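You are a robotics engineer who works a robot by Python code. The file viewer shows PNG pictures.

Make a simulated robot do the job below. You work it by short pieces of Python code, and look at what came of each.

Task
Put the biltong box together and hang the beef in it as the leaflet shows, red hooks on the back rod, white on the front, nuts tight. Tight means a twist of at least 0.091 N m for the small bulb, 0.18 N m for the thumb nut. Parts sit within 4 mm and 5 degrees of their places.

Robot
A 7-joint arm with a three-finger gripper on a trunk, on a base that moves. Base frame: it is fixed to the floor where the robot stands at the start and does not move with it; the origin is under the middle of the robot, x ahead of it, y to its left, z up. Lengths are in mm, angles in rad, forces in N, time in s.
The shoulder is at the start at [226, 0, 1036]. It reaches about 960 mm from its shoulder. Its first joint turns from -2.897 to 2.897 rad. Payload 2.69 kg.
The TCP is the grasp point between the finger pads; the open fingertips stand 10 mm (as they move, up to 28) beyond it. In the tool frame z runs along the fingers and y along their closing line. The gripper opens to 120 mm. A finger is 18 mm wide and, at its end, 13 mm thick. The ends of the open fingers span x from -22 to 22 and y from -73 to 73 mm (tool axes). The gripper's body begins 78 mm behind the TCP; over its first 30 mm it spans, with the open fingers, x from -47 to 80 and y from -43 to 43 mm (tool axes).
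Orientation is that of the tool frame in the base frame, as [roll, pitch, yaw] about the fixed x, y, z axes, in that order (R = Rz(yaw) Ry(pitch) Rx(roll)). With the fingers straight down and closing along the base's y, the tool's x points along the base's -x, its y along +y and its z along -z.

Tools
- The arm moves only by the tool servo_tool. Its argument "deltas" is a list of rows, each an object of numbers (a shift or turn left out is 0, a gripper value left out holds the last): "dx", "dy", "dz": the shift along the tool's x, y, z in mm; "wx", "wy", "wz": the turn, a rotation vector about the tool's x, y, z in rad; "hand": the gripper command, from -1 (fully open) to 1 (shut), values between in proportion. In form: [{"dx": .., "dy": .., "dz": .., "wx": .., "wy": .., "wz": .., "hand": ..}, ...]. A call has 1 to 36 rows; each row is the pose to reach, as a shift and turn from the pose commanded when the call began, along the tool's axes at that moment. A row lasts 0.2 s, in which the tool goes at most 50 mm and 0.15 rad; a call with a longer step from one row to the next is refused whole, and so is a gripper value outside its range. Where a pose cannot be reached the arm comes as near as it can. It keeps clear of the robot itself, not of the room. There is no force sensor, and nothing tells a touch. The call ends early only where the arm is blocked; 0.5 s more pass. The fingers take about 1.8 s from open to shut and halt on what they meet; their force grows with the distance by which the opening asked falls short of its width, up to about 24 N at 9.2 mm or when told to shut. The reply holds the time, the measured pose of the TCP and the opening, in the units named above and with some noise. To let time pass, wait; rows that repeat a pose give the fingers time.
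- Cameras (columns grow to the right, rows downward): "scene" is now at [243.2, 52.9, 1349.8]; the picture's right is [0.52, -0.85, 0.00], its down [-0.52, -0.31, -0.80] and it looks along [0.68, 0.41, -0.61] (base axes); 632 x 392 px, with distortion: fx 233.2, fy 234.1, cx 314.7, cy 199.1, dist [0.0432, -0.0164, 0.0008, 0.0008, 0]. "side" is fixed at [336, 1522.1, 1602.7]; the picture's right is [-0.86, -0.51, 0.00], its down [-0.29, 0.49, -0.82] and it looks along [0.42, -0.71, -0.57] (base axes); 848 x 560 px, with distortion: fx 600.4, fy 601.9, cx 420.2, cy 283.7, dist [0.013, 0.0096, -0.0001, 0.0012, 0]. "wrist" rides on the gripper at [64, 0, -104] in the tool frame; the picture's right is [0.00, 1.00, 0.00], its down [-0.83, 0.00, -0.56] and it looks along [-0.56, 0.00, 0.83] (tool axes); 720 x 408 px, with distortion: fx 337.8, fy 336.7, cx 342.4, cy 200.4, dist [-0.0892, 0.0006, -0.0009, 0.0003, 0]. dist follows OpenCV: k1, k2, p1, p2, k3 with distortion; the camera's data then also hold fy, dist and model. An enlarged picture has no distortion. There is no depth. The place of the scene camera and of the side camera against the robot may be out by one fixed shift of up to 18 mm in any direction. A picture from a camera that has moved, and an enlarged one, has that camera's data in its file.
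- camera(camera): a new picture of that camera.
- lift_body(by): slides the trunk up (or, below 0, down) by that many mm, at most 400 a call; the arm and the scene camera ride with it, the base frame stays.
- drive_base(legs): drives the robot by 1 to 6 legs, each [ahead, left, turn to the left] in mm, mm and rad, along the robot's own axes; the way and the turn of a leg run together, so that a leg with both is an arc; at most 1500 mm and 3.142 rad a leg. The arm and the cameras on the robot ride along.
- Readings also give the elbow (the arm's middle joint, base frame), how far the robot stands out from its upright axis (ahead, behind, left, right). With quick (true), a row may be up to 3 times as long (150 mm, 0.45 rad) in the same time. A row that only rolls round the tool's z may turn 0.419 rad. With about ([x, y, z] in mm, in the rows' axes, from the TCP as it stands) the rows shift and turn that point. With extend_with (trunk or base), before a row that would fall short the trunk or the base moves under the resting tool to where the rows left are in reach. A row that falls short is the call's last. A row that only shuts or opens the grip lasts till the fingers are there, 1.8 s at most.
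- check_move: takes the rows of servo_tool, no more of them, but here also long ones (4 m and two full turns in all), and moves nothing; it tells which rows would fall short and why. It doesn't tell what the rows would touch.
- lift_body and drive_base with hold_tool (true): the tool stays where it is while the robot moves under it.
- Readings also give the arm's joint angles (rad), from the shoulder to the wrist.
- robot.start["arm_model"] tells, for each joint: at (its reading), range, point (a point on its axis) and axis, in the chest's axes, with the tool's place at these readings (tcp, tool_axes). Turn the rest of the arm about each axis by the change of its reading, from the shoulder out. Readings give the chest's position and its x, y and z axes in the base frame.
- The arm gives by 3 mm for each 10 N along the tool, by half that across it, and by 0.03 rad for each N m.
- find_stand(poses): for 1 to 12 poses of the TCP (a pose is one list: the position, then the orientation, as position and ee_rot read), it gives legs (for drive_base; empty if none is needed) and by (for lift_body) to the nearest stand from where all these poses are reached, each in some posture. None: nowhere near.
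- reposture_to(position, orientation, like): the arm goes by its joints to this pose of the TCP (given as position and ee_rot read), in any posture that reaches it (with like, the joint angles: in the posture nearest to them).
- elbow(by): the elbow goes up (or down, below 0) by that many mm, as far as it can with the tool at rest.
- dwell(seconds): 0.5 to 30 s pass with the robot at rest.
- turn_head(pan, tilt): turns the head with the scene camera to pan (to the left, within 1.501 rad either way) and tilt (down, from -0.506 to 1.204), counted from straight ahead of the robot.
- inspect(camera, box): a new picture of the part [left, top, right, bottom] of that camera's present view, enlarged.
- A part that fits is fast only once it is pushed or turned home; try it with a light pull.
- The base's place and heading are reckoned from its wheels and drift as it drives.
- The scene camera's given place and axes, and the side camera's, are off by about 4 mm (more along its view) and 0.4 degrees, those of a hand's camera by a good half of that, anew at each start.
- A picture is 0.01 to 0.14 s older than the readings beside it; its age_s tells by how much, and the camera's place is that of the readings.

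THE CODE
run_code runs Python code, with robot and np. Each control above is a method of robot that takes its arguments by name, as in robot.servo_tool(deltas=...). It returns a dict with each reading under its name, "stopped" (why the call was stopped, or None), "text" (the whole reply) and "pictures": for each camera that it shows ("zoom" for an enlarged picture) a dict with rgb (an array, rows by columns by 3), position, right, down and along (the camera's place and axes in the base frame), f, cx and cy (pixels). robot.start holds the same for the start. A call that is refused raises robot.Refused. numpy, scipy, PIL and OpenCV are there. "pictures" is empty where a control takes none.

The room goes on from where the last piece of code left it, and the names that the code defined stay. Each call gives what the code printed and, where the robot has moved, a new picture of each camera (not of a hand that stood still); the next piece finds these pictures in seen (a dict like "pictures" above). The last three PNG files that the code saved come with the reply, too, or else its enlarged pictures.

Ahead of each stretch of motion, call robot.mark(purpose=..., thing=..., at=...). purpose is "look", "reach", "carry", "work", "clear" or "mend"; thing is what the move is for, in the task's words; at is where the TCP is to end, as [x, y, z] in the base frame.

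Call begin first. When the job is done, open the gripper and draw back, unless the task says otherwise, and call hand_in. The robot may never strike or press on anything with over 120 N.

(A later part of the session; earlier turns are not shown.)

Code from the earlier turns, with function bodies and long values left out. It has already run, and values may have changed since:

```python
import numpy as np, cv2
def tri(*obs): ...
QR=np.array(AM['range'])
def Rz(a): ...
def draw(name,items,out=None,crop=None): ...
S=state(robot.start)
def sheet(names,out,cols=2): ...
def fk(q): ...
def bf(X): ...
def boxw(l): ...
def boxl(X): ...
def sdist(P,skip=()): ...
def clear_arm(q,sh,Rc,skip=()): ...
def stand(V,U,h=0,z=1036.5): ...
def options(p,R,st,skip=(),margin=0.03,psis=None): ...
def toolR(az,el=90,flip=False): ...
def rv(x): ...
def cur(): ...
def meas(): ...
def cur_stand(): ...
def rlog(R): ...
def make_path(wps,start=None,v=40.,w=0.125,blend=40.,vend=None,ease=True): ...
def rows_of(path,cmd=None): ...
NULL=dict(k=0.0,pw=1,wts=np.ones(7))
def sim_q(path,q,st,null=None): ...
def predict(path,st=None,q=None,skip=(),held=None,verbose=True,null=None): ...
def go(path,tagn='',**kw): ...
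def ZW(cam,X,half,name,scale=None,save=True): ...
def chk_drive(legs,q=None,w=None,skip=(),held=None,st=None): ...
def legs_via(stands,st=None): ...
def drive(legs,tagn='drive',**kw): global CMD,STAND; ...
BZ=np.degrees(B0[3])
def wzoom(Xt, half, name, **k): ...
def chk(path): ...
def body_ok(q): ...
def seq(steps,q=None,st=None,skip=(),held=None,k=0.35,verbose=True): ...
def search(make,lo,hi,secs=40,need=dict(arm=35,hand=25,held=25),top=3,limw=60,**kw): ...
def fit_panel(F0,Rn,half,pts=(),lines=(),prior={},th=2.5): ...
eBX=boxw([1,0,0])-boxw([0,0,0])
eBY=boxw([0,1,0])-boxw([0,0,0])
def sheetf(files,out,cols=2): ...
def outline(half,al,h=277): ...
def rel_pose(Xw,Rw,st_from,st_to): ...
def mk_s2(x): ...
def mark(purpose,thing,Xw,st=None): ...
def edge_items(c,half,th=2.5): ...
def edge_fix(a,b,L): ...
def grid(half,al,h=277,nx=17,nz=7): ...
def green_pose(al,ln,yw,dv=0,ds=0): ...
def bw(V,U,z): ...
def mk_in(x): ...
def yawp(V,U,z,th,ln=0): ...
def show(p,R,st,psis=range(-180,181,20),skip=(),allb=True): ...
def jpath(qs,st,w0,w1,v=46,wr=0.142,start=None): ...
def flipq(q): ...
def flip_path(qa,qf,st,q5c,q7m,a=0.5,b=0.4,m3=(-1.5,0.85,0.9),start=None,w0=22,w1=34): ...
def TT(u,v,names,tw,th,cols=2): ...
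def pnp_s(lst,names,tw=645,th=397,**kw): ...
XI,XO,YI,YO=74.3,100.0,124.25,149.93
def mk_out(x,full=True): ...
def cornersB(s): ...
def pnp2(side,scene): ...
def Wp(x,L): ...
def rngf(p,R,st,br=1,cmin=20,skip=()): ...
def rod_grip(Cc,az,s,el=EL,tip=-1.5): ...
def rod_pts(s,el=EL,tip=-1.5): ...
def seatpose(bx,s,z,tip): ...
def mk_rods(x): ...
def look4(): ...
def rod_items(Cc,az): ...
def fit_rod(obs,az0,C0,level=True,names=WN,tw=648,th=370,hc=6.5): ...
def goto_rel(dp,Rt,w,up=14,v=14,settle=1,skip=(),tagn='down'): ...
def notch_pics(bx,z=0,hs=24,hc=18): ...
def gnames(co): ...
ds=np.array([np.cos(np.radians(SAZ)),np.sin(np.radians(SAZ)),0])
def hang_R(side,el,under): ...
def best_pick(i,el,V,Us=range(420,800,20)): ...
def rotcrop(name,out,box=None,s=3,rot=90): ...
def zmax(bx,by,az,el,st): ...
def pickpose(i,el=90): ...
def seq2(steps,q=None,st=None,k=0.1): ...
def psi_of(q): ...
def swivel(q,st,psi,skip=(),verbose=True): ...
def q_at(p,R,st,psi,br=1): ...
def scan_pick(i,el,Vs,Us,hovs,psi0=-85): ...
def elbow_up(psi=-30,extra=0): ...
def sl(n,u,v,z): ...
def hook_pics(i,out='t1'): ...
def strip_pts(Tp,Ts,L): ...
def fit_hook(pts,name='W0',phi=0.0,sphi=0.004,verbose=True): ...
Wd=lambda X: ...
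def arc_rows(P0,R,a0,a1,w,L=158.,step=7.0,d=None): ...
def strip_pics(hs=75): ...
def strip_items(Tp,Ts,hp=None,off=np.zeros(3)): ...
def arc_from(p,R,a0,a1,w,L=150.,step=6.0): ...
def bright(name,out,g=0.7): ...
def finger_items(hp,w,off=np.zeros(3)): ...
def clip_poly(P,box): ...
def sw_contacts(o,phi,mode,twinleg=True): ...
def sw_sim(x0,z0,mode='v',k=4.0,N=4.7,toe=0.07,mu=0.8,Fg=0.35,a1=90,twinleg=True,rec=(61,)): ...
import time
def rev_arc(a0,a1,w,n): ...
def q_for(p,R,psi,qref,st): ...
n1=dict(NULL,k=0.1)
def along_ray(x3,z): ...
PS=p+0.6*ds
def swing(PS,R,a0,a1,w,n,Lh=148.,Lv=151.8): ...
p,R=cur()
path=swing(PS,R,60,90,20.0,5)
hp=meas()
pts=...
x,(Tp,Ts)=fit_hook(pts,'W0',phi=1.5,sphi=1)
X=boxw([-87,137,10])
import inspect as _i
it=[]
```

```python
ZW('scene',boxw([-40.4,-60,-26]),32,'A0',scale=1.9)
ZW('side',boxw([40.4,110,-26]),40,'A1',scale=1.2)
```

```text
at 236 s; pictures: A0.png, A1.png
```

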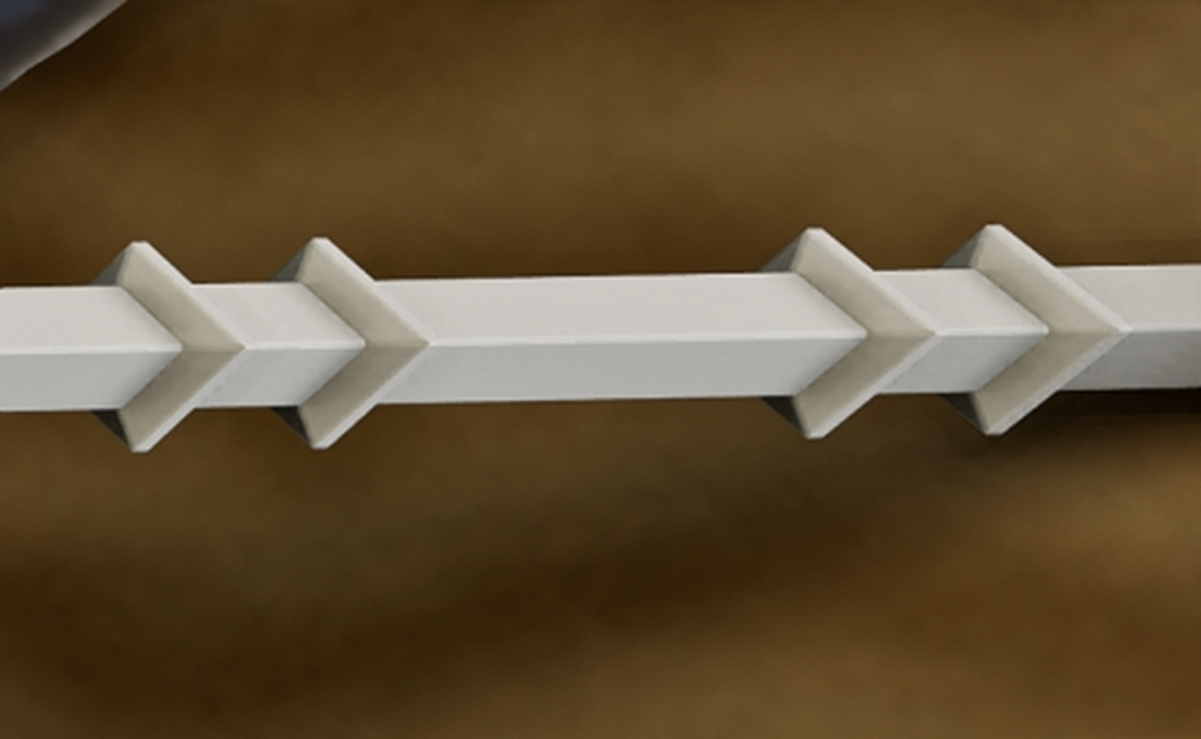

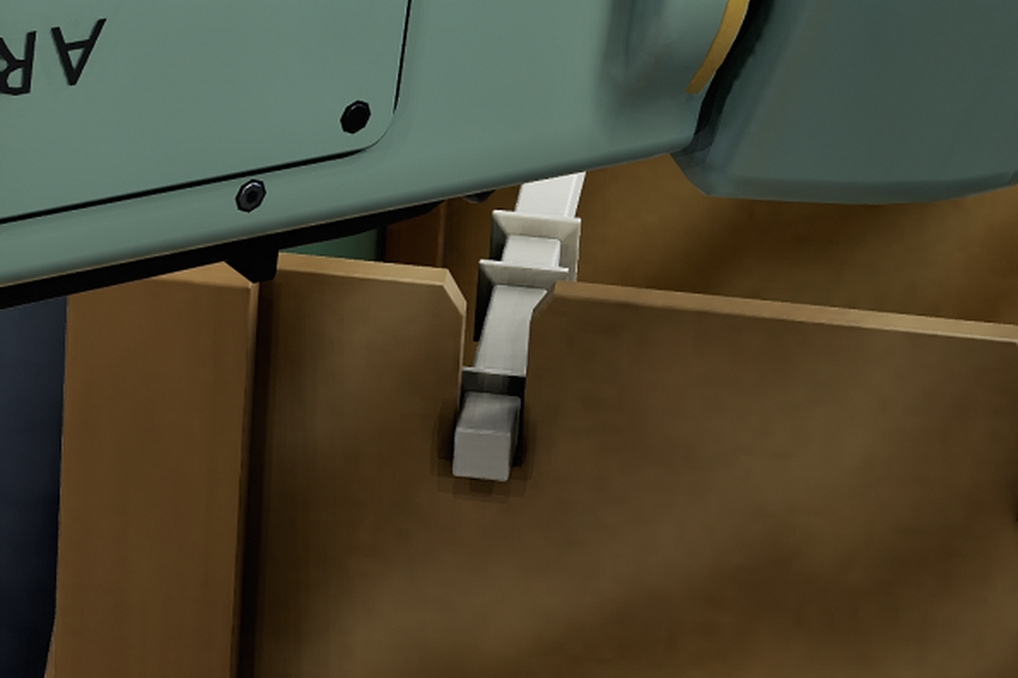

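```python
eZ=np.array([0,0,1.])
def strip_R(th):
    "world axes (s,y,t) of an upright strip; th=0 flat side to the rod, -90 hook across the rod with the shank at the back"
    y=Rz(np.radians(th))@(-eBY); s=-eZ; return np.c_[s,y,np.cross(s,y)]
def hook_pose(bx,by,z,sref,th,tilt=0,tdir=0,G=None):
    "TCP pose that puts the strip's point s=sref at box (bx,by,z); tilt swings the strip's foot toward box direction tdir"
    Tp_,Ts_=G or GRIP; d=Rz(np.radians(tdir))@eBX
    Rs=rv(np.radians(tilt)*np.cross(d,eZ))@strip_R(th); R=Rs@Ts_.T
    return boxw([bx,by,z])-R@(Tp_+Ts_@[sref,0,0]),R
def held_pts(G=None):
    Tp_,Ts_=G or GRIP; L=[]
    for s,hw,ht in [(46,10,4),(52,16,6),(65,19,7),(80,19.5,7),(95,19.8,7),(110,19.8,7),(125,19.5,7),(140,18.5,7),(160,16.6,6.5),(175,11,5),(181,5,2)]:
        for a in np.radians(np.arange(0,360,45)): L.append((s,hw*np.cos(a),ht*np.sin(a)))
    for s in (28,33,38,43): L+=[(s,y,t) for y in (-10.9,-6.95) for t in (-2.75,2.75)]
    return Tp_+np.array(L)@Ts_.T
GRIP=(Tp.copy(),Ts.copy()); HP=held_pts()
p_,R_=hook_pose(62,-90,-15,181,0,10); print(np.degrees(rlog(R_@toolR(BZ,74).T)), boxl(p_))
def best_psi(p,R,st,cmin=25):
    o=[x for x in options(p,R,st,(),0.03,psis=np.radians(np.arange(-130,1,10))) if x[1][5]>0 and body_ok(x[1]) and x[1][1]>0 and x[3]>cmin]
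    return sorted(set(int(round(np.degrees(x[0]))) for x in o))
for by in (-90,90):
  for V,U in [(565,590),(565,500),(600,720),(500,by+470),(430,by+470),(430,by+560)]:
    st=stand(V,U); td=np.degrees(np.arctan2(*(boxw([62,by,0])-st[0])[[1,0]]))-BZ; row=[]
    for tilt in (10,16,22,28):
        ps=best_psi(*hook_pose(62,by,8,181,-20,tilt,td),st); row.append('%d:%s'%(tilt,(ps[0],ps[-1]) if ps else '.'))
    ps=best_psi(*hook_pose(40.4,by,-22,16.6,-90),st); ps2=best_psi(*hook_pose(60,by,-26,55,-20),st)
    print(by,(V,U),'td %.0f'%td,row,'| mid',(ps2[0],ps2[-1]) if ps2 else '.','| hang',(ps[0],ps[-1]) if ps else '.')
```

```text
[ 1.21  0.23 -0.05] [ 34.99 -90.59 165.63]
-90 (565, 590) td -52 ['10:.', '16:.', '22:.', '28:.'] | mid (-100, -100) | hang (-90, -90)
-90 (565, 500) td -47 ['10:.', '16:.', '22:.', '28:.'] | mid . | hang (-90, -90)
-90 (600, 720) td -60 ['10:.', '16:.', '22:.', '28:(-130, -130)'] | mid . | hang .
-90 (500, 380) td -33 ['10:.', '16:.', '22:.', '28:.'] | mid . | hang (-90, -90)
-90 (430, 380) td -28 ['10:.', '16:.', '22:.', '28:.'] | mid (-90, -80) | hang (-90, -80)
-90 (430, 470) td -35 ['10:.', '16:.', '22:.', '28:.'] | mid (-100, -80) | hang (-90, -70)
90 (565, 590) td -39 ['10:.', '16:.', '22:.', '28:.'] | mid . | hang (-90, -90)
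90 (565, 500) td -30 ['10:.', '16:.', '22:.', '28:.'] | mid . | hang (-90, -90)
90 (600, 720) td -51 ['10:.', '16:.', '22:.', '28:.'] | mid (-100, -100) | hang (-90, -90)
90 (500, 560) td -32 ['10:.', '16:.', '22:.', '28:.'] | mid . | hang (-90, -90)
90 (430, 560) td -28 ['10:.', '16:.', '22:.', '28:(-110, -110)'] | mid (-90, -80) | hang (-90, -80)
90 (430, 650) td -35 ['10:.', '16:.', '22:(-110, -110)', '28:.'] | mid (-100, -80) | hang (-90, -70)
at 236 s; pictures: none, as the robot has not moved
```

```python
print(QR)
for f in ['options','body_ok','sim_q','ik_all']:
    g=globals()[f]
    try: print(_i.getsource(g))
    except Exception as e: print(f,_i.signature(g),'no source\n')
def psis_ok(p,R,st,cmin=20,step=5,m=0.03):
    o=[x for x in options(p,R,st,(),m,psis=np.radians(np.arange(-140,1,step))) if x[1][5]>0 and body_ok(x[1]) and x[1][1]>0 and x[3]>cmin]
    ps=sorted(set(int(round(np.degrees(x[0]))) for x in o)); return '%d:%d'%(ps[0],ps[-1]) if ps else '.'
t0=time.time()
by=-90
for V,U in [(430,380),(430,470),(350,380),(350,250),(480,600)]:
    st=stand(V,U)
    for th in (0,-20):
        for td in (0,-30):
            print((V,U),th,td,[ '%d %s'%(tilt,psis_ok(*hook_pose(62,by,6,181,th,tilt,td),st)) for tilt in (16,22,28,34)])
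print(time.time()-t0)
```

```text
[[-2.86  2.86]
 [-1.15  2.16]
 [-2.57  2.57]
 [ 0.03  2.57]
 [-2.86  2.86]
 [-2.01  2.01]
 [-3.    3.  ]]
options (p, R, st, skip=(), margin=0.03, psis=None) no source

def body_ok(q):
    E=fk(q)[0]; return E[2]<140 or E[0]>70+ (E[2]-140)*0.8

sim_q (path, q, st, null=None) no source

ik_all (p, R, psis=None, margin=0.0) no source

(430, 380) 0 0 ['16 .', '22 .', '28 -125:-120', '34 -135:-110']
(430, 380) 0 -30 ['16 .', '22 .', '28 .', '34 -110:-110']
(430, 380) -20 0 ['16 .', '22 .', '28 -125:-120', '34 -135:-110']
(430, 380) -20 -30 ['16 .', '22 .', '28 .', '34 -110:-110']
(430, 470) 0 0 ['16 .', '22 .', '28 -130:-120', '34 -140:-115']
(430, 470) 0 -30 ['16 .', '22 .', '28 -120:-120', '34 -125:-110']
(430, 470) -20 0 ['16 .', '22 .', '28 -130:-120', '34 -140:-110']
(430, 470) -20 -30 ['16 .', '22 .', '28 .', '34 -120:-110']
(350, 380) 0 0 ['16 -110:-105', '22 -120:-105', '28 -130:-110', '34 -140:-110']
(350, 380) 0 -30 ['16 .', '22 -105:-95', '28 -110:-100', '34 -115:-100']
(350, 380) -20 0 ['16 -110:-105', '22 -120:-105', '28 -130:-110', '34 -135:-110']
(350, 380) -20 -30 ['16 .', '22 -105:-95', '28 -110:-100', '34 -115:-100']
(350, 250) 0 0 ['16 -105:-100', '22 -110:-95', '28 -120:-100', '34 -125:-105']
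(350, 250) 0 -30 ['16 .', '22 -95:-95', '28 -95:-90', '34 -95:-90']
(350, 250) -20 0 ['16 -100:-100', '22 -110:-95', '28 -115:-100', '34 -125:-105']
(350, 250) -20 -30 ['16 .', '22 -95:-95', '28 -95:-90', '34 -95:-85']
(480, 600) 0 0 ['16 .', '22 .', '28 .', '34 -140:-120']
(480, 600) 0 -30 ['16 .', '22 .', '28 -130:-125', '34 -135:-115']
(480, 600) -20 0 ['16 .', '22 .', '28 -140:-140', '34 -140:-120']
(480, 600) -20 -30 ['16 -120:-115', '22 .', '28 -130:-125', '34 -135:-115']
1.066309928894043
at 236 s; pictures: none, as the robot has not moved
```

```python
WG=8.0
def red_down(by,tilt,td):
    return [(*hook_pose(66,by,-30,181,0,tilt*0.62,td),WG),(*hook_pose(65,by,-75,181,-5,tilt*0.2,td),WG),(*hook_pose(61,by,-26,60,-20),WG)]
def red_pass(by):
    return [(*hook_pose(58,by,-26,37,-20),WG),(*hook_pose(51,by,-26,37,-50),WG),(*hook_pose(45,by,-26,37,-90),WG)]
def red_seat(by): return [(*hook_pose(40.4,by,-26,37,-90),WG),(*hook_pose(40.4,by,-22,16.6,-90),WG)]
SKIPH=('rodB','rodF','panelB')
def mk_red(x,by=-90):
    Ve,Ue,tilt,td,v1,u1,z1,t1=x
    st0=cur_stand(); ste=stand(Ve,Ue,0,st0[0][2]); pe,Re=hook_pose(66,by,10,181,0,tilt,td)
    p2,R2=rel_pose(pe,Re,ste,st0); R0=cur()[1]; R1=rv(t1*rlog(R2@R0.T))@R0
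    return [('h',HP,('bench',)),('m',[(bw(v1,u1,z1),R1,WG),(p2,R2,WG)],dict(v=40,blend=60)),('d',[(Ve,Ue)]),('h',None,()),('m',red_down(by,tilt,td),dict(v=30)),('h',None,SKIPH),('m',red_pass(by)+red_seat(by),dict(v=20,blend=4))]
print(bf(cur()[0]))
q2,dz=swivel(S['q'],cur_stand(),-45)
xb=search(mk_red,[300,200,16,-30,1100,450,1050,0.0],[450,560,30,5,1230,620,1200,0.6],secs=70,need=dict(arm=35,hand=25,held=8),q=q2,k=0.2)
```

```text
[1096.78  526.53  964.4 ]
  elbow: psi -78 -> -62  dz 60 clr -10 elbow/studFL [ 0.95  2.13 -1.69  1.58 -1.02  1.46  0.45]
370 141.8 [ 450.  560.   30.  -24. 1219.  524. 1102.    1.] {'rows': 52.0, 'arm': 49.33, 'hand': 6.95, 'held': -2.27, 'short': 0.41, 'body': 13.0, 'lim': 0.06}
370 144.0 [ 450.  537.   30.  -26. 1230.  542. 1119.    1.] {'rows': 54.0, 'arm': 49.6, 'hand': 6.88, 'held': -1.95, 'short': 0.01, 'body': 13.0, 'lim': 0.05}
370 146.0 [ 450.  560.   30.  -25. 1179.  520. 1109.    1.] {'rows': 51.0, 'arm': 51.62, 'hand': 6.88, 'held': -5.85, 'short': 0.01, 'body': 13.0, 'lim': 0.03}
at 236 s; pictures: none, as the robot has not moved
```

```python
for x in ([360,380,22,-10,1190,520,1120,0.4],[400,450,26,-15,1190,520,1120,0.4]):
    print(x); steps=mk_red(x); seq(steps,q=q2,k=0.2)
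    path=make_path(steps[1][1],**steps[1][2]); print(len(path),bf(path[-1][0])); 
    o=sim_q(path,q2,cur_stand(),dict(k=0.2,pw=5,wts=np.ones(7))); print([tuple(fk(a[0])[0].round().astype(int).tolist()) for a in o[::2]])
    r=robot.check_move(deltas=rows_of(path[:36])); print(r['text'][:400])
```

```text
[360, 380, 22, -10, 1190, 520, 1120, 0.4]
  rows 28 arm 48 elbow/studFL @0 | hand 61 finger/postBL @12 | held -5 rodB @18 | lim 0.00 j2 @23 SHORT 94 @27 psi [-65, -76, -84, -95, -103, -108, 68] 67 q [ 1.69  2.16 -1.14  0.1  -1.33  2.01 -1.18]
   body keep-out on 17 rows
  drive: arm 199 wrist/wallR @9 | hand 186 hand/wallR @9 | held 92 postFR @0 | base 101 end shoulder [360. 380.] -0.0
  rows 24 arm 142 fore/postFR @23 | hand 12 finger/panelB @23  | lim 0.00 j2 @0 SHORT 22 @1 psi [64, -115, -106, -98, -93, -91] -89 q [ 0.99  2.01 -1.38  0.85 -1.36  1.89  0.37]
   body keep-out on 17 rows
  rows 14 arm 134 fore/postFR @1 | hand 7 finger/postBR @0  | lim 0.12 j2 @11  psi [-89, -87, -85, -84, -83, -81, -81] -81 q [ 1.08  2.02 -1.47  1.06 -1.33  1.86  1.67]
28 [ 648.11 -117.78 1265.7 ]
[(217, -228, 178), (234, -210, 179), (242, -195, 185), (209, -227, 189), (156, -270, 184), (104, -299, 175), (55, -317, 166), (11, -325, 159), (-23, -325, 156), (-45, -322, 159), (-48, -317, 168), (-9, -307, 192), (26, -291, 213), (5, -292, 213)]
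would fall short: row 22, 23, 24, 25, 26, 27, 28 (row 22: the arm would meet the robot's body; short by 29.0 mm and 0.017 rad; no clear posture reaches the last pose from here; it does with the base -318.0 mm ahead and -318.0 to the left; with extend_with the robot looks for a place from which the rows are in reach)
[400, 450, 26, -15, 1190, 520, 1120, 0.4]
  rows 26 arm 49 elbow/studFL @0 | hand 62 finger/postBL @12 | held -3 rodB @17 | lim 0.05 j2 @5 SHORT 13 @25 psi [-65, -76, -84, -96, -106, -113, -116] -116 q [ 1.79  2.1  -1.01  0.38 -1.34  1.95 -1.02]
   body keep-out on 16 rows
  drive: arm 215 upper/postFL @0 | hand 175 finger/postFR @0 | held 80 postFR @0 | base 97 end shoulder [400. 450.] -0.0
  rows 21 arm 149 fore/postFR @20 | hand 12 finger/panelB @20  | lim 0.06 j2 @15  psi [-115, -111, -105, -101, -97, -94, -91] -90 q [ 1.1   2.01 -1.38  0.81 -1.37  1.89  0.22]
   body keep-out on 15 rows
  rows 14 arm 140 fore/postFR @1 | hand 7 finger/postBR @0  | lim 0.13 j2 @11  psi [-89, -88, -86, -84, -83, -82, -82] -82 q [ 1.2   2.01 -1.47  1.04 -1.34  1.85  1.53]
26 [ 678.68  -38.19 1260.81]
[(216, -228, 179), (232, -211, 181), (238, -197, 187), (203, -230, 191), (148, -273, 185), (94, -303, 174), (41, -321, 162), (-7, -328, 152), (-46, -328, 146), (-74, -323, 146), (-87, -317, 152), (-78, -311, 168), (-27, -302, 198)]
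would fall short: row 24, 25, 26 (row 24: the arm would meet the robot's body; short by 21.0 mm and 0.017 rad; no clear posture reaches the last pose from here; it does with the base 0.0 mm ahead and -100.0 to the left; it does with the tool turned by [-0.192, -0.471, -0.157] rad about the base axes; with extend_with the robot looks for a place from which the rows are in reach)
at 236 s; pictures: scene, wrist, side
```

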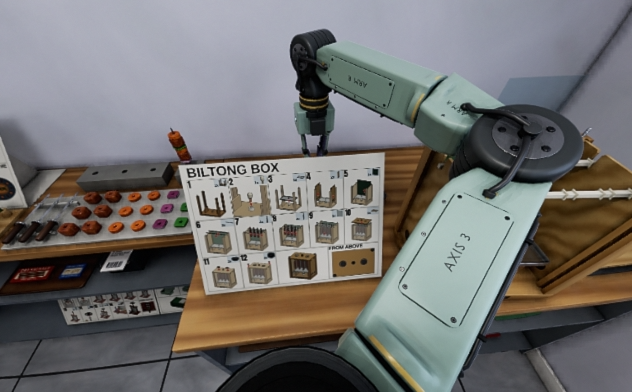

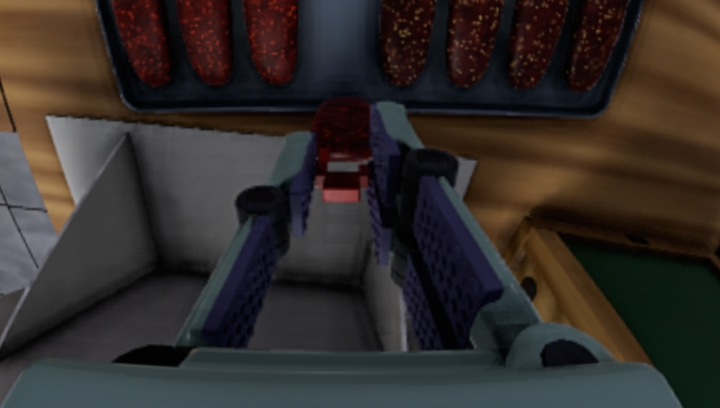

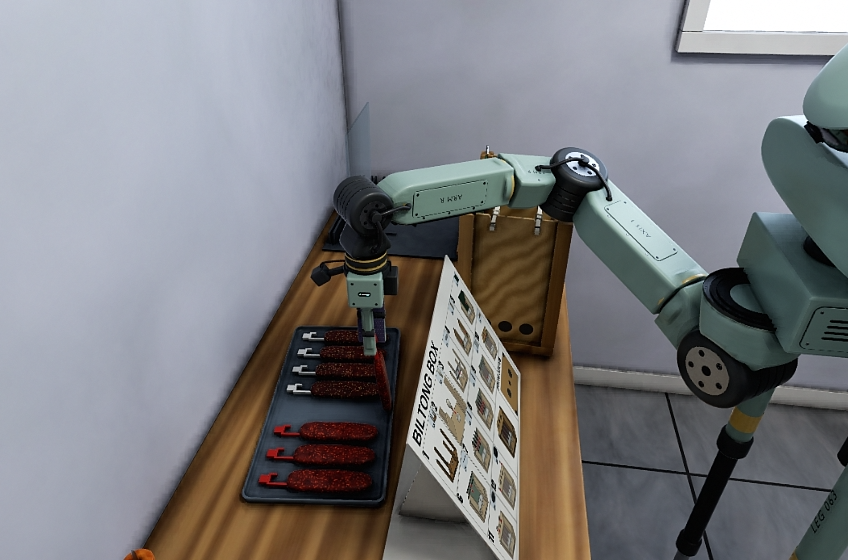

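```python
def mk_red(x,by=-90):
    Ve,Ue,tilt,td,v1,u1,z1,t1=x
    st0=cur_stand(); ste=stand(Ve,Ue,0,st0[0][2]); pe,Re=hook_pose(66,by,10,181,0,tilt,td)
    p2,R2=rel_pose(pe,Re,st0,ste); R0=cur()[1]; R1=rv(t1*rlog(R2@R0.T))@R0
    return [('h',HP,('bench',)),('m',[(bw(v1,u1,z1),R1,WG),(p2,R2,WG)],dict(v=40,blend=60)),('d',[(Ve,Ue)]),('h',None,()),('m',red_down(by,tilt,td),dict(v=30)),('h',None,SKIPH+('postBR','postBL')),('m',red_pass(by)+red_seat(by),dict(v=20,blend=4))]
xb=search(mk_red,[300,200,16,-30,1100,450,1050,0.0],[450,560,30,5,1230,620,1200,0.6],secs=70,need=dict(arm=35,hand=12,held=8),q=q2,k=0.2)
steps=mk_red(xb); seq(steps,q=q2,k=0.2)
```

```text
359 31.0 [ 403.  236.   20.  -30. 1109.  486. 1176.    1.] {'rows': 31.0, 'arm': 52.37, 'hand': 12.34, 'held': 10.99, 'short': 0.0, 'body': 0.0, 'lim': 0.0}
359 31.0 [ 399.  228.   18.  -28. 1110.  473. 1192.    1.] {'rows': 31.0, 'arm': 51.66, 'hand': 12.34, 'held': 11.09, 'short': 0.01, 'body': 0.0, 'lim': 0.0}
359 31.0 [ 402.  200.   18.  -30. 1100.  500. 1198.    1.] {'rows': 31.0, 'arm': 52.21, 'hand': 12.34, 'held': 11.07, 'short': 0.01, 'body': 0.0, 'lim': 0.0}
  rows 10 arm 52 elbow/studFL @0 | hand 71 hand/leaf5 @0 | held 49 leaf0 @0 | lim 0.00 j2 @4  psi [-65, -67, -70, -72, -76, -80, -84, -87, -89, -91] -91 q [ 1.15  2.16 -0.91  1.45 -1.35  1.95  0.57]
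  drive: arm 101 elbow/studFL @0 | hand 153 finger/postBL @3 | held 11 panelB @7 | base 97 end shoulder [402.87 236.19] -0.0
  rows 7 arm 139 fore/postFR @6 | hand 12 finger/panelB @6  | lim 0.02 j2 @0  psi [-92, -92, -92, -91, -90, -89, -88] -88 q [ 1.09  2.01 -1.22  1.38 -1.25  1.88  0.85]
  rows 14 arm 134 fore/postFR @1 | hand 13 finger/panelR @7  | lim 0.07 j2 @11  psi [-88, -85, -83, -81, -79, -78, -78] -78 q [ 1.14  2.06 -1.34  1.51 -1.19  1.84  2.1 ]
at 236 s; pictures: none, as the robot has not moved
```

```python
def lift_red(Ve,Ue,tilt,td,by,zf=10,bxf=66):
    st0=cur_stand(); ste=stand(Ve,Ue,0,st0[0][2]); pe,Re=hook_pose(bxf,by,zf,181,0,tilt,td); return rel_pose(pe,Re,st0,ste)
for Ve,Ue,tilt,td in [(400,250,20,-25),(380,260,20,-20),(380,300,22,-20),(360,280,18,-15)]:
    p2,R2=lift_red(Ve,Ue,tilt,td,-90,12); p,R=cur()
    path=make_path([(p+[0,0,50]+8*ds,R,WG),(p2,R2,WG)],v=36,blend=40)
    print((Ve,Ue,tilt,td),bf(p2))
    for k in (0.1,0.35):
        o=sim_q(path,S['q'],cur_stand(),dict(k=k,pw=5,wts=np.ones(7))); print('  ',k,[int(clear_arm(a[0],*cur_stand(),())[0]) for a in o],max(a[1] for a in o).round(1),o[-1][0].round(2),'%.0f'%np.degrees(psi_of(o[-1][0])))
    print('  ',robot.check_move(deltas=rows_of(path))['text'][:200])
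```

```text
(400, 250, 20, -25) [1029.52  443.59 1269.75]
   0.1 [0, 12, 24, 38, 53, 68, 83, 93, 97, 99, 100] 0.0 [ 1.21  2.16 -0.91  1.44 -1.33  1.91  0.53] -91
   0.35 [-3, 7, 18, 29, 42, 54, 67, 80, 90, 98, 100] 0.0 [ 1.21  2.16 -0.91  1.44 -1.33  1.91  0.53] -91
   every row is in reach
(380, 260, 20, -20) [1047.07  428.7  1269.79]
   0.1 [0, 11, 23, 36, 50, 64, 78, 91, 95, 97, 98] 0.0 [ 1.2   2.16 -0.95  1.37 -1.33  1.87  0.47] -91
   0.35 [-3, 7, 17, 28, 39, 51, 63, 75, 84, 91, 95] 0.0 [ 1.19  2.16 -0.95  1.37 -1.34  1.88  0.47] -92
   every row is in reach
(380, 300, 22, -20) [1041.58  391.14 1267.66]
   0.1 [-1, 9, 20, 31, 43, 57, 70, 82, 94, 102, 108, 111] 0.0 [ 1.3   2.16 -0.97  1.39 -1.31  1.8   0.39] -90
   0.35 [-3, 5, 14, 22, 33, 44, 56, 67, 78, 87, 93, 97] 0.0 [ 1.27  2.13 -0.93  1.39 -1.36  1.84  0.41] -94
   every row is in reach
(360, 280, 18, -15) [1070.8   401.63 1271.73]
   0.1 [0, 12, 23, 34, 46, 59, 71, 83, 89, 90, 91] 0.0 [ 1.14  2.16 -1.01  1.21 -1.34  1.87  0.36] -93
   0.35 [-2, 7, 17, 26, 37, 48, 59, 70, 79, 85, 89] 0.0 [ 1.14  2.16 -1.01  1.21 -1.35  1.88  0.36] -94
   every row is in reach
at 236 s; pictures: scene, wrist, side
```

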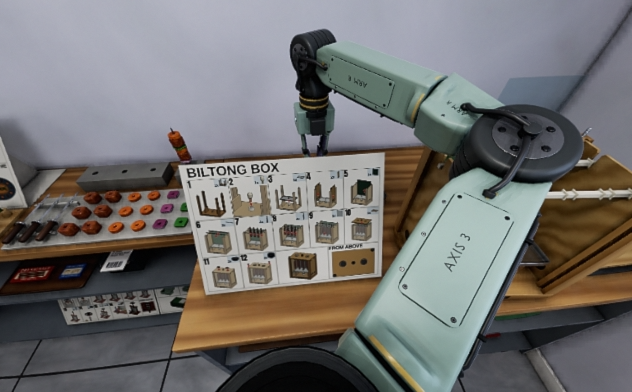

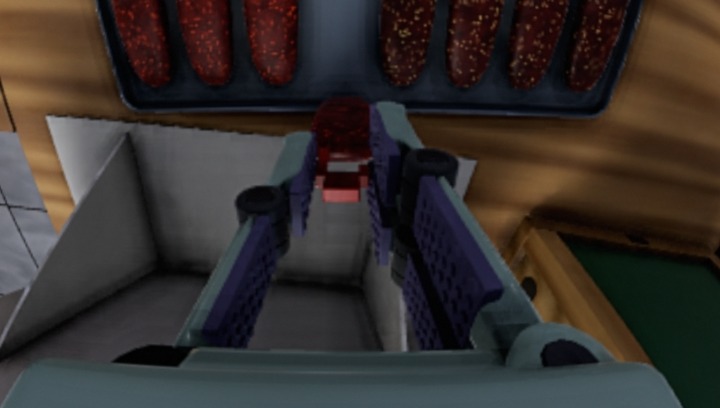

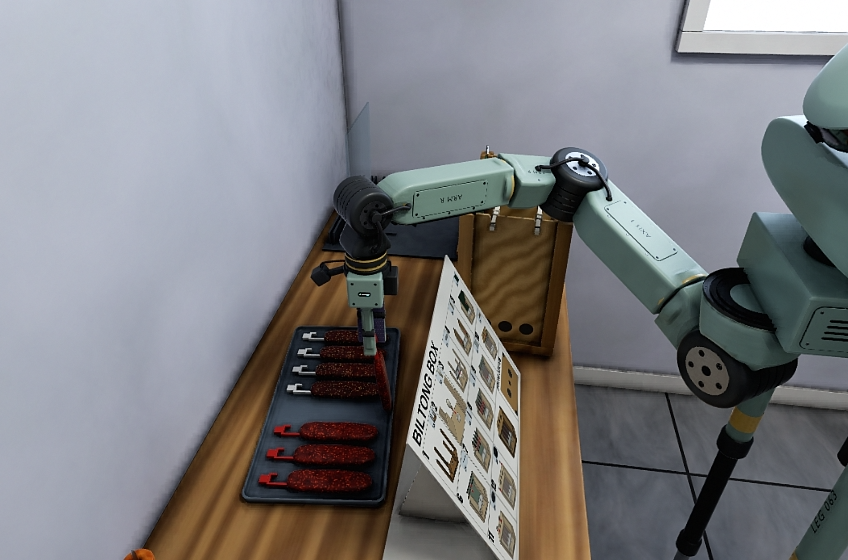

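```python
WG=12.0
ENT=dict(V=385,U=265,tilt=20,td=-20,by=-90)
p2,R2=lift_red(ENT['V'],ENT['U'],ENT['tilt'],ENT['td'],-90,14); p,R=cur()
path=[(p,R,WG)]+make_path([(p+[0,0,50]+10*ds,R,WG),(p2,R2,WG)],v=34,blend=40)
path=[(a,b,WG) for a,b,c in path]
predict(path,held=HP,skip=('bench',),null=dict(NULL,k=0.2))
mark('carry','red strip',p2)
if chk(path): go(path,'lift')
wzoom(np.array([-6,0,18.]),80,'W0',scale=1.7)
hp=meas(); ZW('side',hp[0]+hp[1]@[-12,0,95],110,'A1',scale=1.2,save=False); draw('A1',strip_items(*GRIP,hp),out='A1d')
```

```text
rows 13 arm -12 elbow/studFL @0 | hand 62 hand/leaf5 @0 | held 44 leaf0 @0 | lim 0.00 j2 @12  psi [-79, -80, -81, -83, -85, -89, -92] -92 q [ 1.22  2.16 -0.94  1.38 -1.32  1.87  0.46]
lift t=239.4 stop=None p=[ 801.5  782.2 1274.4] w=22.0 q=[ 1.19  2.14 -0.91  1.37 -1.36  1.92  0.46] psi=-96 base=[88.2, 668.6, 0.392] chestz=1039
    joints allow a turn about the tool's z of [0.0, -3.491]
   err [-2.94 -1.17  2.61] [-2.1   1.97  5.97]
at 239 s; pictures: scene, wrist, side, W0.png, A1d.png
```

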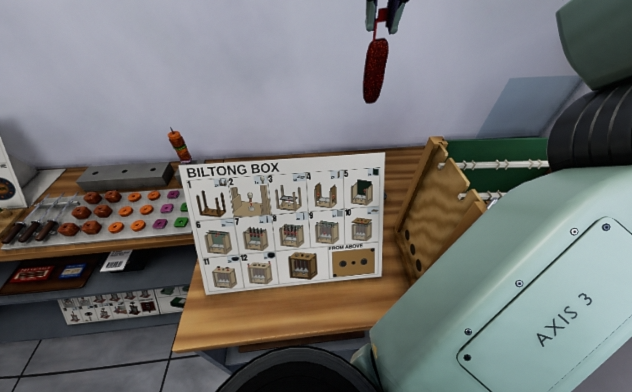

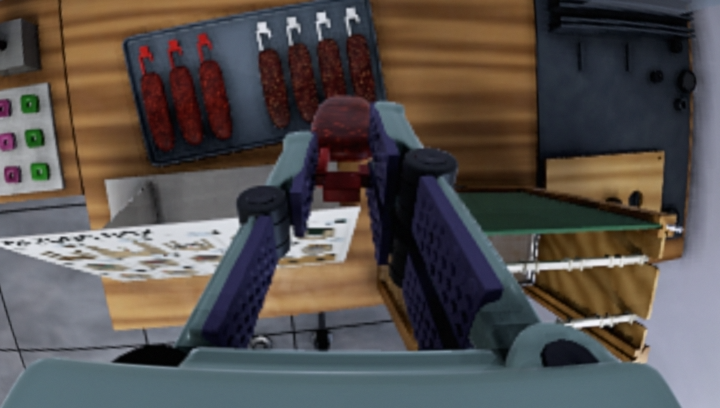

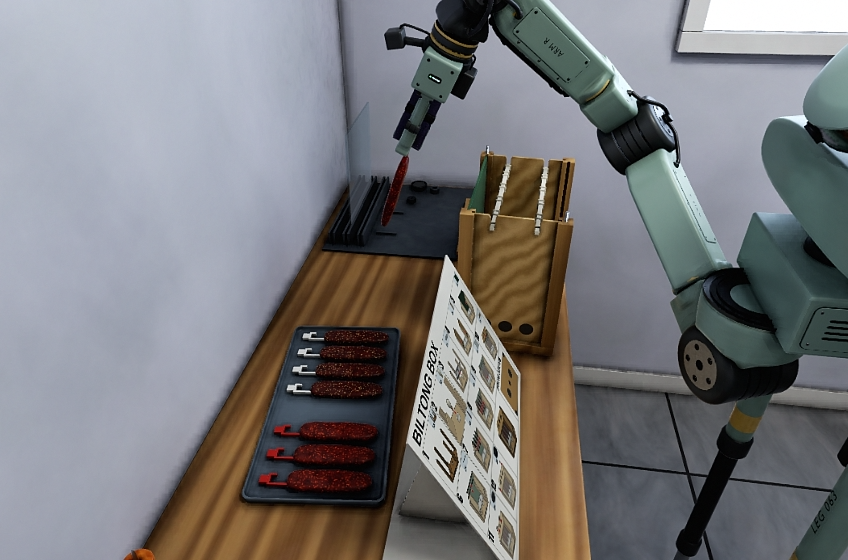

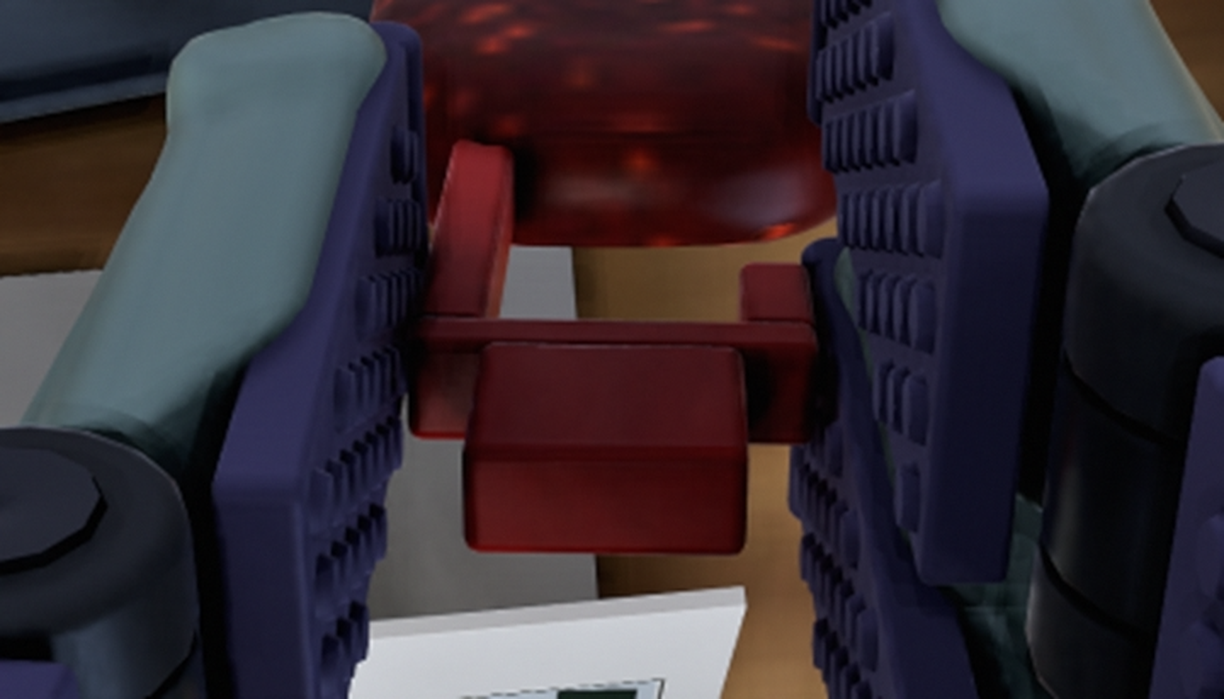

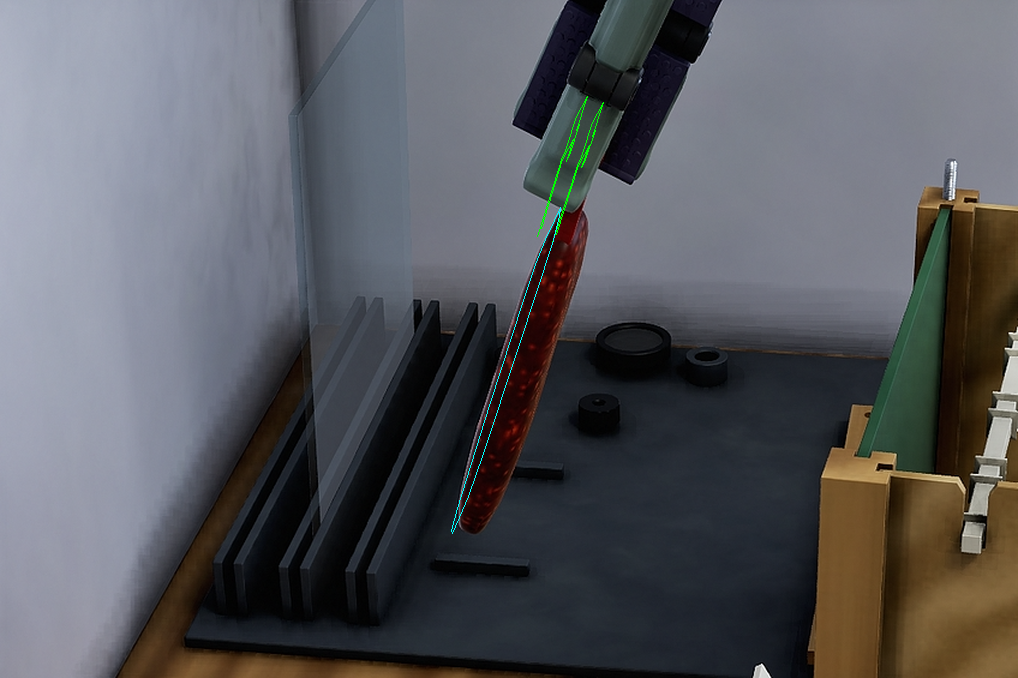

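```python
L=legs_via([(ENT['V']+6,ENT['U']-2.6)]); print(L); chk_drive(L,held=HP)
mark('carry','red strip',hook_pose(66,-90,14,181,0,20,-20)[0])
if chk_drive.res>10: drive(L)
hp=meas(); foot=hp[0]+hp[1]@(GRIP[0]+GRIP[1]@[181,0,0]); print(boxl(foot))
ZW('side',foot+[0,0,30],75,'A1',scale=1.2,save=False); draw('A1',strip_items(*GRIP,hp),out='A1d')
look4()
```

```text
[[-174.03683466471904, -326.4882958667084, -2.56867527808069e-05]]
  drive: arm 99 elbow/studFL @0 | hand 160 finger/postBL @3 | held 18 panelB @8 | base 98 end shoulder [391.  262.4] -0.0
drive t=242.4 stop=None p=[ 766.   415.8 1274.3] w=22.0 q=[ 1.19  2.14 -0.91  1.37 -1.36  1.92  0.46] psi=-96 base=[52.4, 299.4, 0.393] chestz=1038
   shoulder [ 389.3   265.89 1038.1 ] heading 0.1
[ 69.1  -90.35  16.44]
t1 tile 645 397
at 242 s; pictures: scene, wrist, side, A1d.png, t1.png
```

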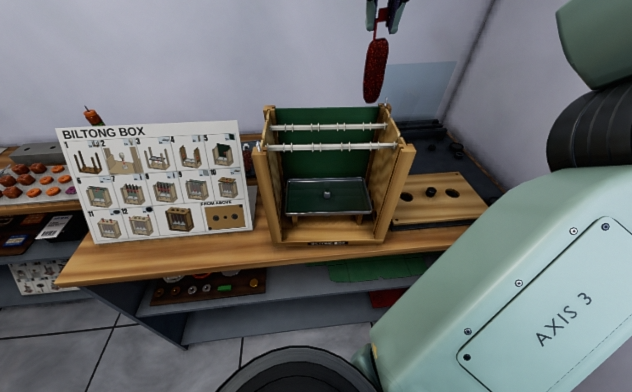

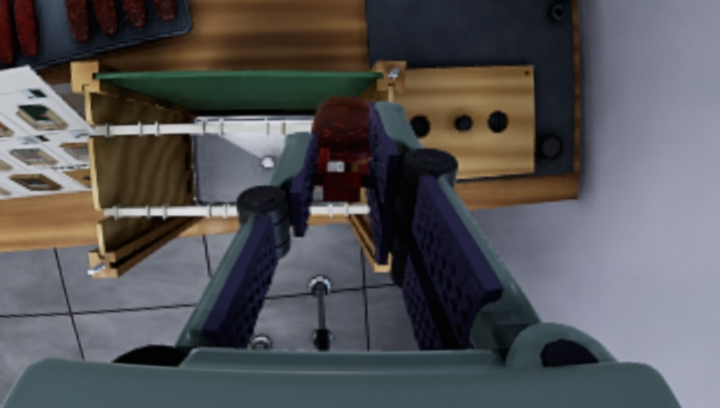

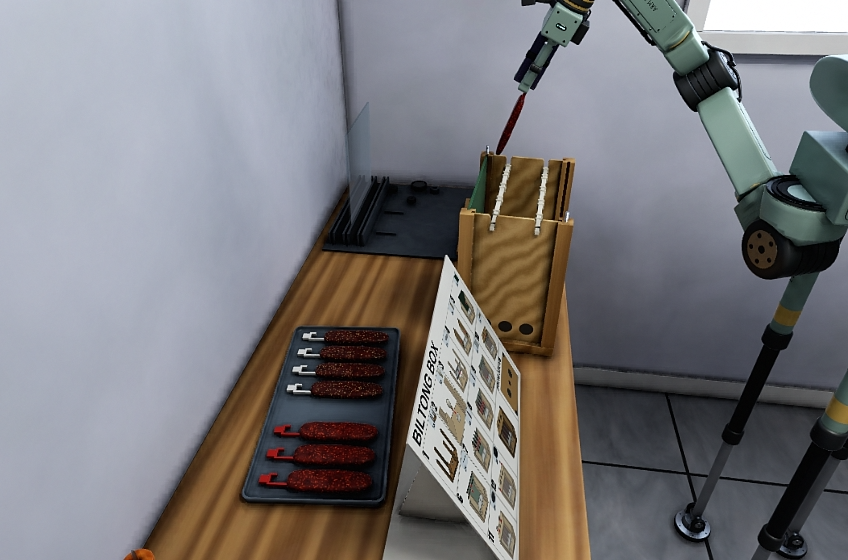

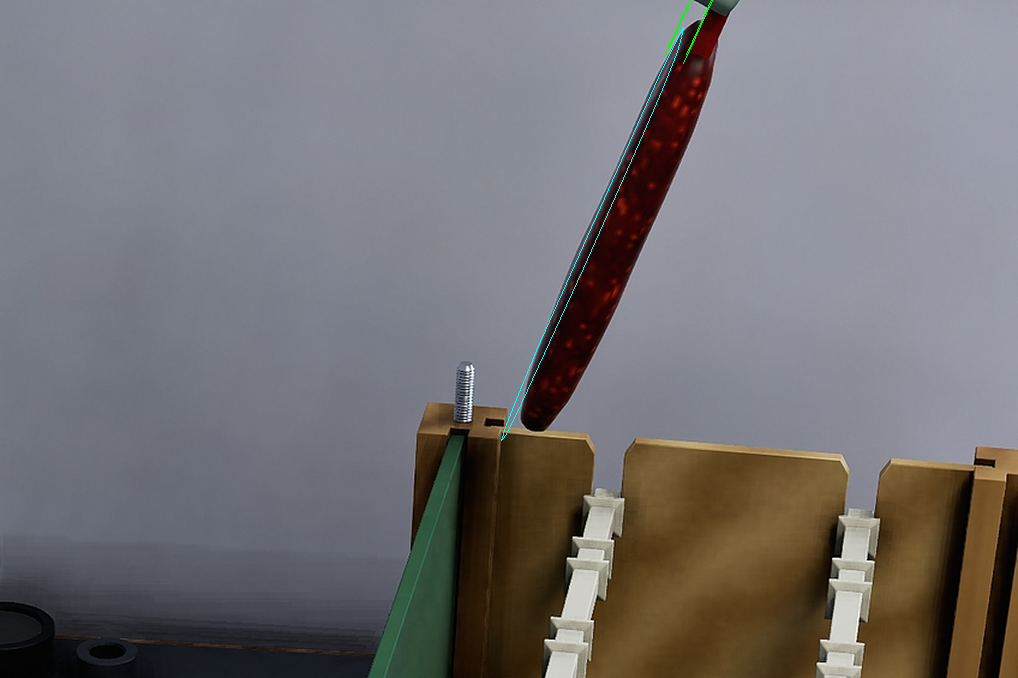

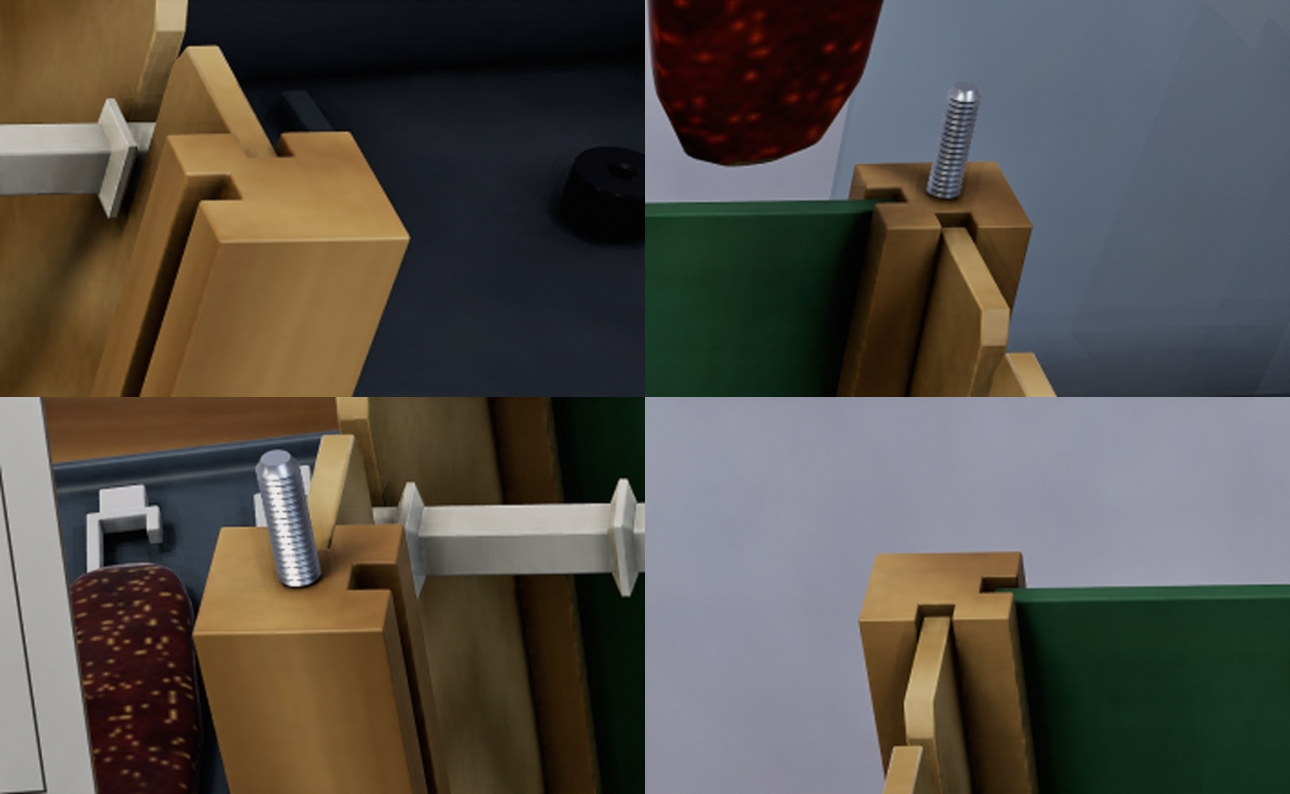

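```python
BN=['B0','B1','B2','B3']
pnp_s([((-XO,-YI),218,239),((-XO,-YO),410,238),((-XI,-YO),350,132),((-XI,-YI),167,135),((XI,-YI),886,229),((XI,-YO),1032,226),((XO,-YO),996,162),((XO,-YI),856,165),((-XO,YO),193,633),((-XO,YI),384,630),((-XI,YO),221,528),((-XI,YI),402,525),((XI,YO),860,622),((XI,YI),1010,620),((XO,YO),875,554),((XO,YI),1021,551)],BN,setstand=True)
hp=meas(); foot=hp[0]+hp[1]@(GRIP[0]+GRIP[1]@[181,0,0]); print('model foot',boxl(foot),'stand',bf(cur_stand()[0]))
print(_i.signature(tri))
try:
    X=tri([('A1',536,428),('B1',(745-645),163)]); print(X, boxl(X if not isinstance(X,tuple) else X[0]))
except Exception as e: print('ERR',e)
```

```text
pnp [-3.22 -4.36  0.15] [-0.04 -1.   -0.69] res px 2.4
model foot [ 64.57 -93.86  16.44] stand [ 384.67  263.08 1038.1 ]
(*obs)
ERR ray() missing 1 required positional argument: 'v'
at 242 s; pictures: none, as the robot has not moved
```

```python
X=tri(('A1',536,428),('B1',(750-645),163)); print(X); Xf=X[0] if isinstance(X,tuple) else X; print(boxl(Xf))
def hook_items(hp=None,off=np.zeros(3),G=None): return strip_items(*(G or GRIP),hp or meas(),off)
def rod_items(bx,by,dy=0):
    it=[]
    for c in (by-8+dy,by+8+dy): it.append(([boxw([bx+a,c,-26+b]) for a,b in ((-6.6,-6.6),(-6.6,6.6),(6.6,6.6),(6.6,-6.6),(-6.6,-6.6))],'yellow'))
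    return it
ZW('scene',boxw([40.4,-90,-26]),20,'B0',scale=1.0,save=False); draw('B0',rod_items(40.4,-90),out='B0d')
ZW('side',boxw([40.4,-90,-26]),20,'A0',scale=0.76,save=False); draw('A0',rod_items(40.4,-90),out='A0d'); sheetf(['A0d','B0d'],'t1')
```

```text
(array([ 813.38,  411.05, 1102.52]), array([0.53, 0.53]))
[ 59.91 -94.05  17.9 ]
t1 tile 644 429
at 242 s; pictures: t1.png
```

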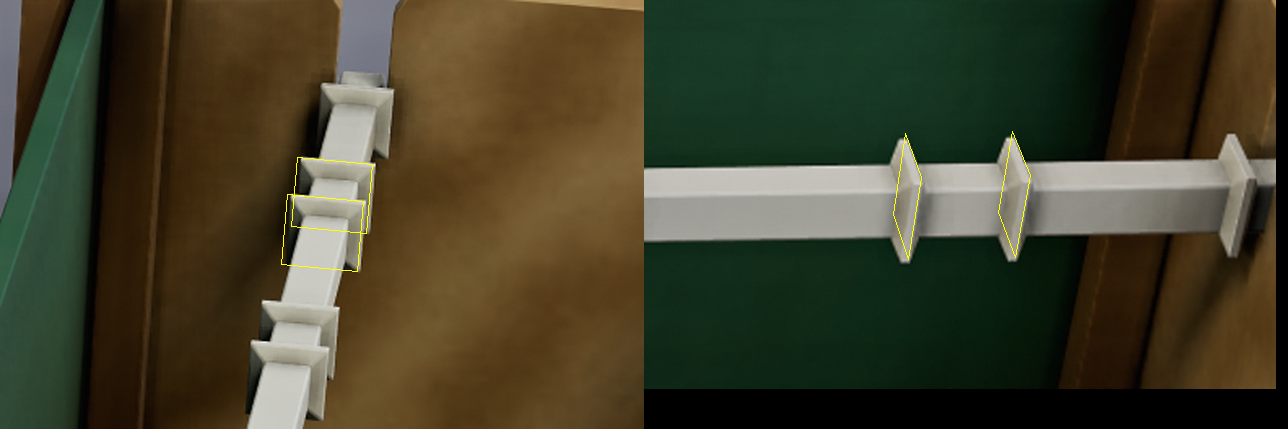

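```python
def regrip_phi(G,dphi):
    Tp_,Ts_=G; c=Tp_+Ts_@[26,0,0]; Q=rv([0,np.radians(dphi),0]); return c+Q@(Tp_-c),Q@Ts_
GRIP=regrip_phi(GRIP,-1.3); HP=held_pts()
hp=meas(); print(boxl(hp[0]+hp[1]@(GRIP[0]+GRIP[1]@[181,0,0])))
wps=red_down(-90,20,-20)
path=make_path(wps,v=26,blend=25)
predict(path,held=HP,null=dict(NULL,k=0.2))
print([int(sdist(HP@R_.T+p_,())[1].min()) for p_,R_,w_ in path])
```

```text
[ 61.23 -93.93  15.35]
  rows 8 arm 137 fore/postFR @7 | hand 13 finger/panelB @7 | held 5 rodB @6 | lim 0.04 j2 @0  psi [-95, -95, -94, -93, -92, -91, -90, -89] -89 q [ 1.07  2.   -1.24  1.29 -1.3   1.87  0.76]
[19, 11, 8, 6, 6, 4, 4, 4]
at 242 s; pictures: none, as the robot has not moved
```

```python
def red_down(by,tilt,td):
    return [(*hook_pose(70,by,-25,181,0,tilt*0.62,td),WG),(*hook_pose(68,by,-75,181,-5,tilt*0.15,td),WG),(*hook_pose(63,by,-26,58,-20),WG)]
path=make_path(red_down(-90,20,-20),v=24,blend=25)
predict(path,held=HP,null=dict(NULL,k=0.2))
mark('carry','red strip',path[-1][0])
if predict.res['arm']>15 and chk(path): go(path,'down')
def hang_pics(bx,by,zc=-10,hs=26,hc=24):
    hp=meas(); X=boxw([bx+8,by,zc]); it=hook_items(hp)[:2]+rod_items(bx,by)
    ZW('side',X,hs,'A0',scale=1.4,save=False); ZW('scene',X,hc,'B0',scale=1.9,save=False)
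    draw('A0',it,out='A0d'); draw('B0',it,out='B0d')
    print('hook s=17 by readings',boxl(hp[0]+hp[1]@(GRIP[0]+GRIP[1]@[17,0,0])))
hang_pics(40.4,-90,0)
```

```text
rows 9 arm 136 fore/postFR @8 | hand 11 finger/panelB @8 | held 7 rodB @8 | lim 0.04 j2 @0  psi [-95, -95, -95, -94, -93, -92, -90, -89, -89] -89 q [ 1.07  2.   -1.25  1.29 -1.3   1.87  0.76]
down t=244.6 stop=None p=[ 824.6  415.9 1120.6] w=22.0 q=[ 1.06  1.97 -1.2   1.29 -1.34  1.91  0.77] psi=-92 base=[52.5, 299.8, 0.393] chestz=1039
    joints allow a turn about the tool's z of [2.269, -3.665]
   err [-0.59 -0.04  2.3 ] [3.18 0.18 0.51]
hook s=17 by readings [ 62.44 -89.79  17.3 ]
at 245 s; pictures: scene, wrist, side, A0d.png, B0d.png
```

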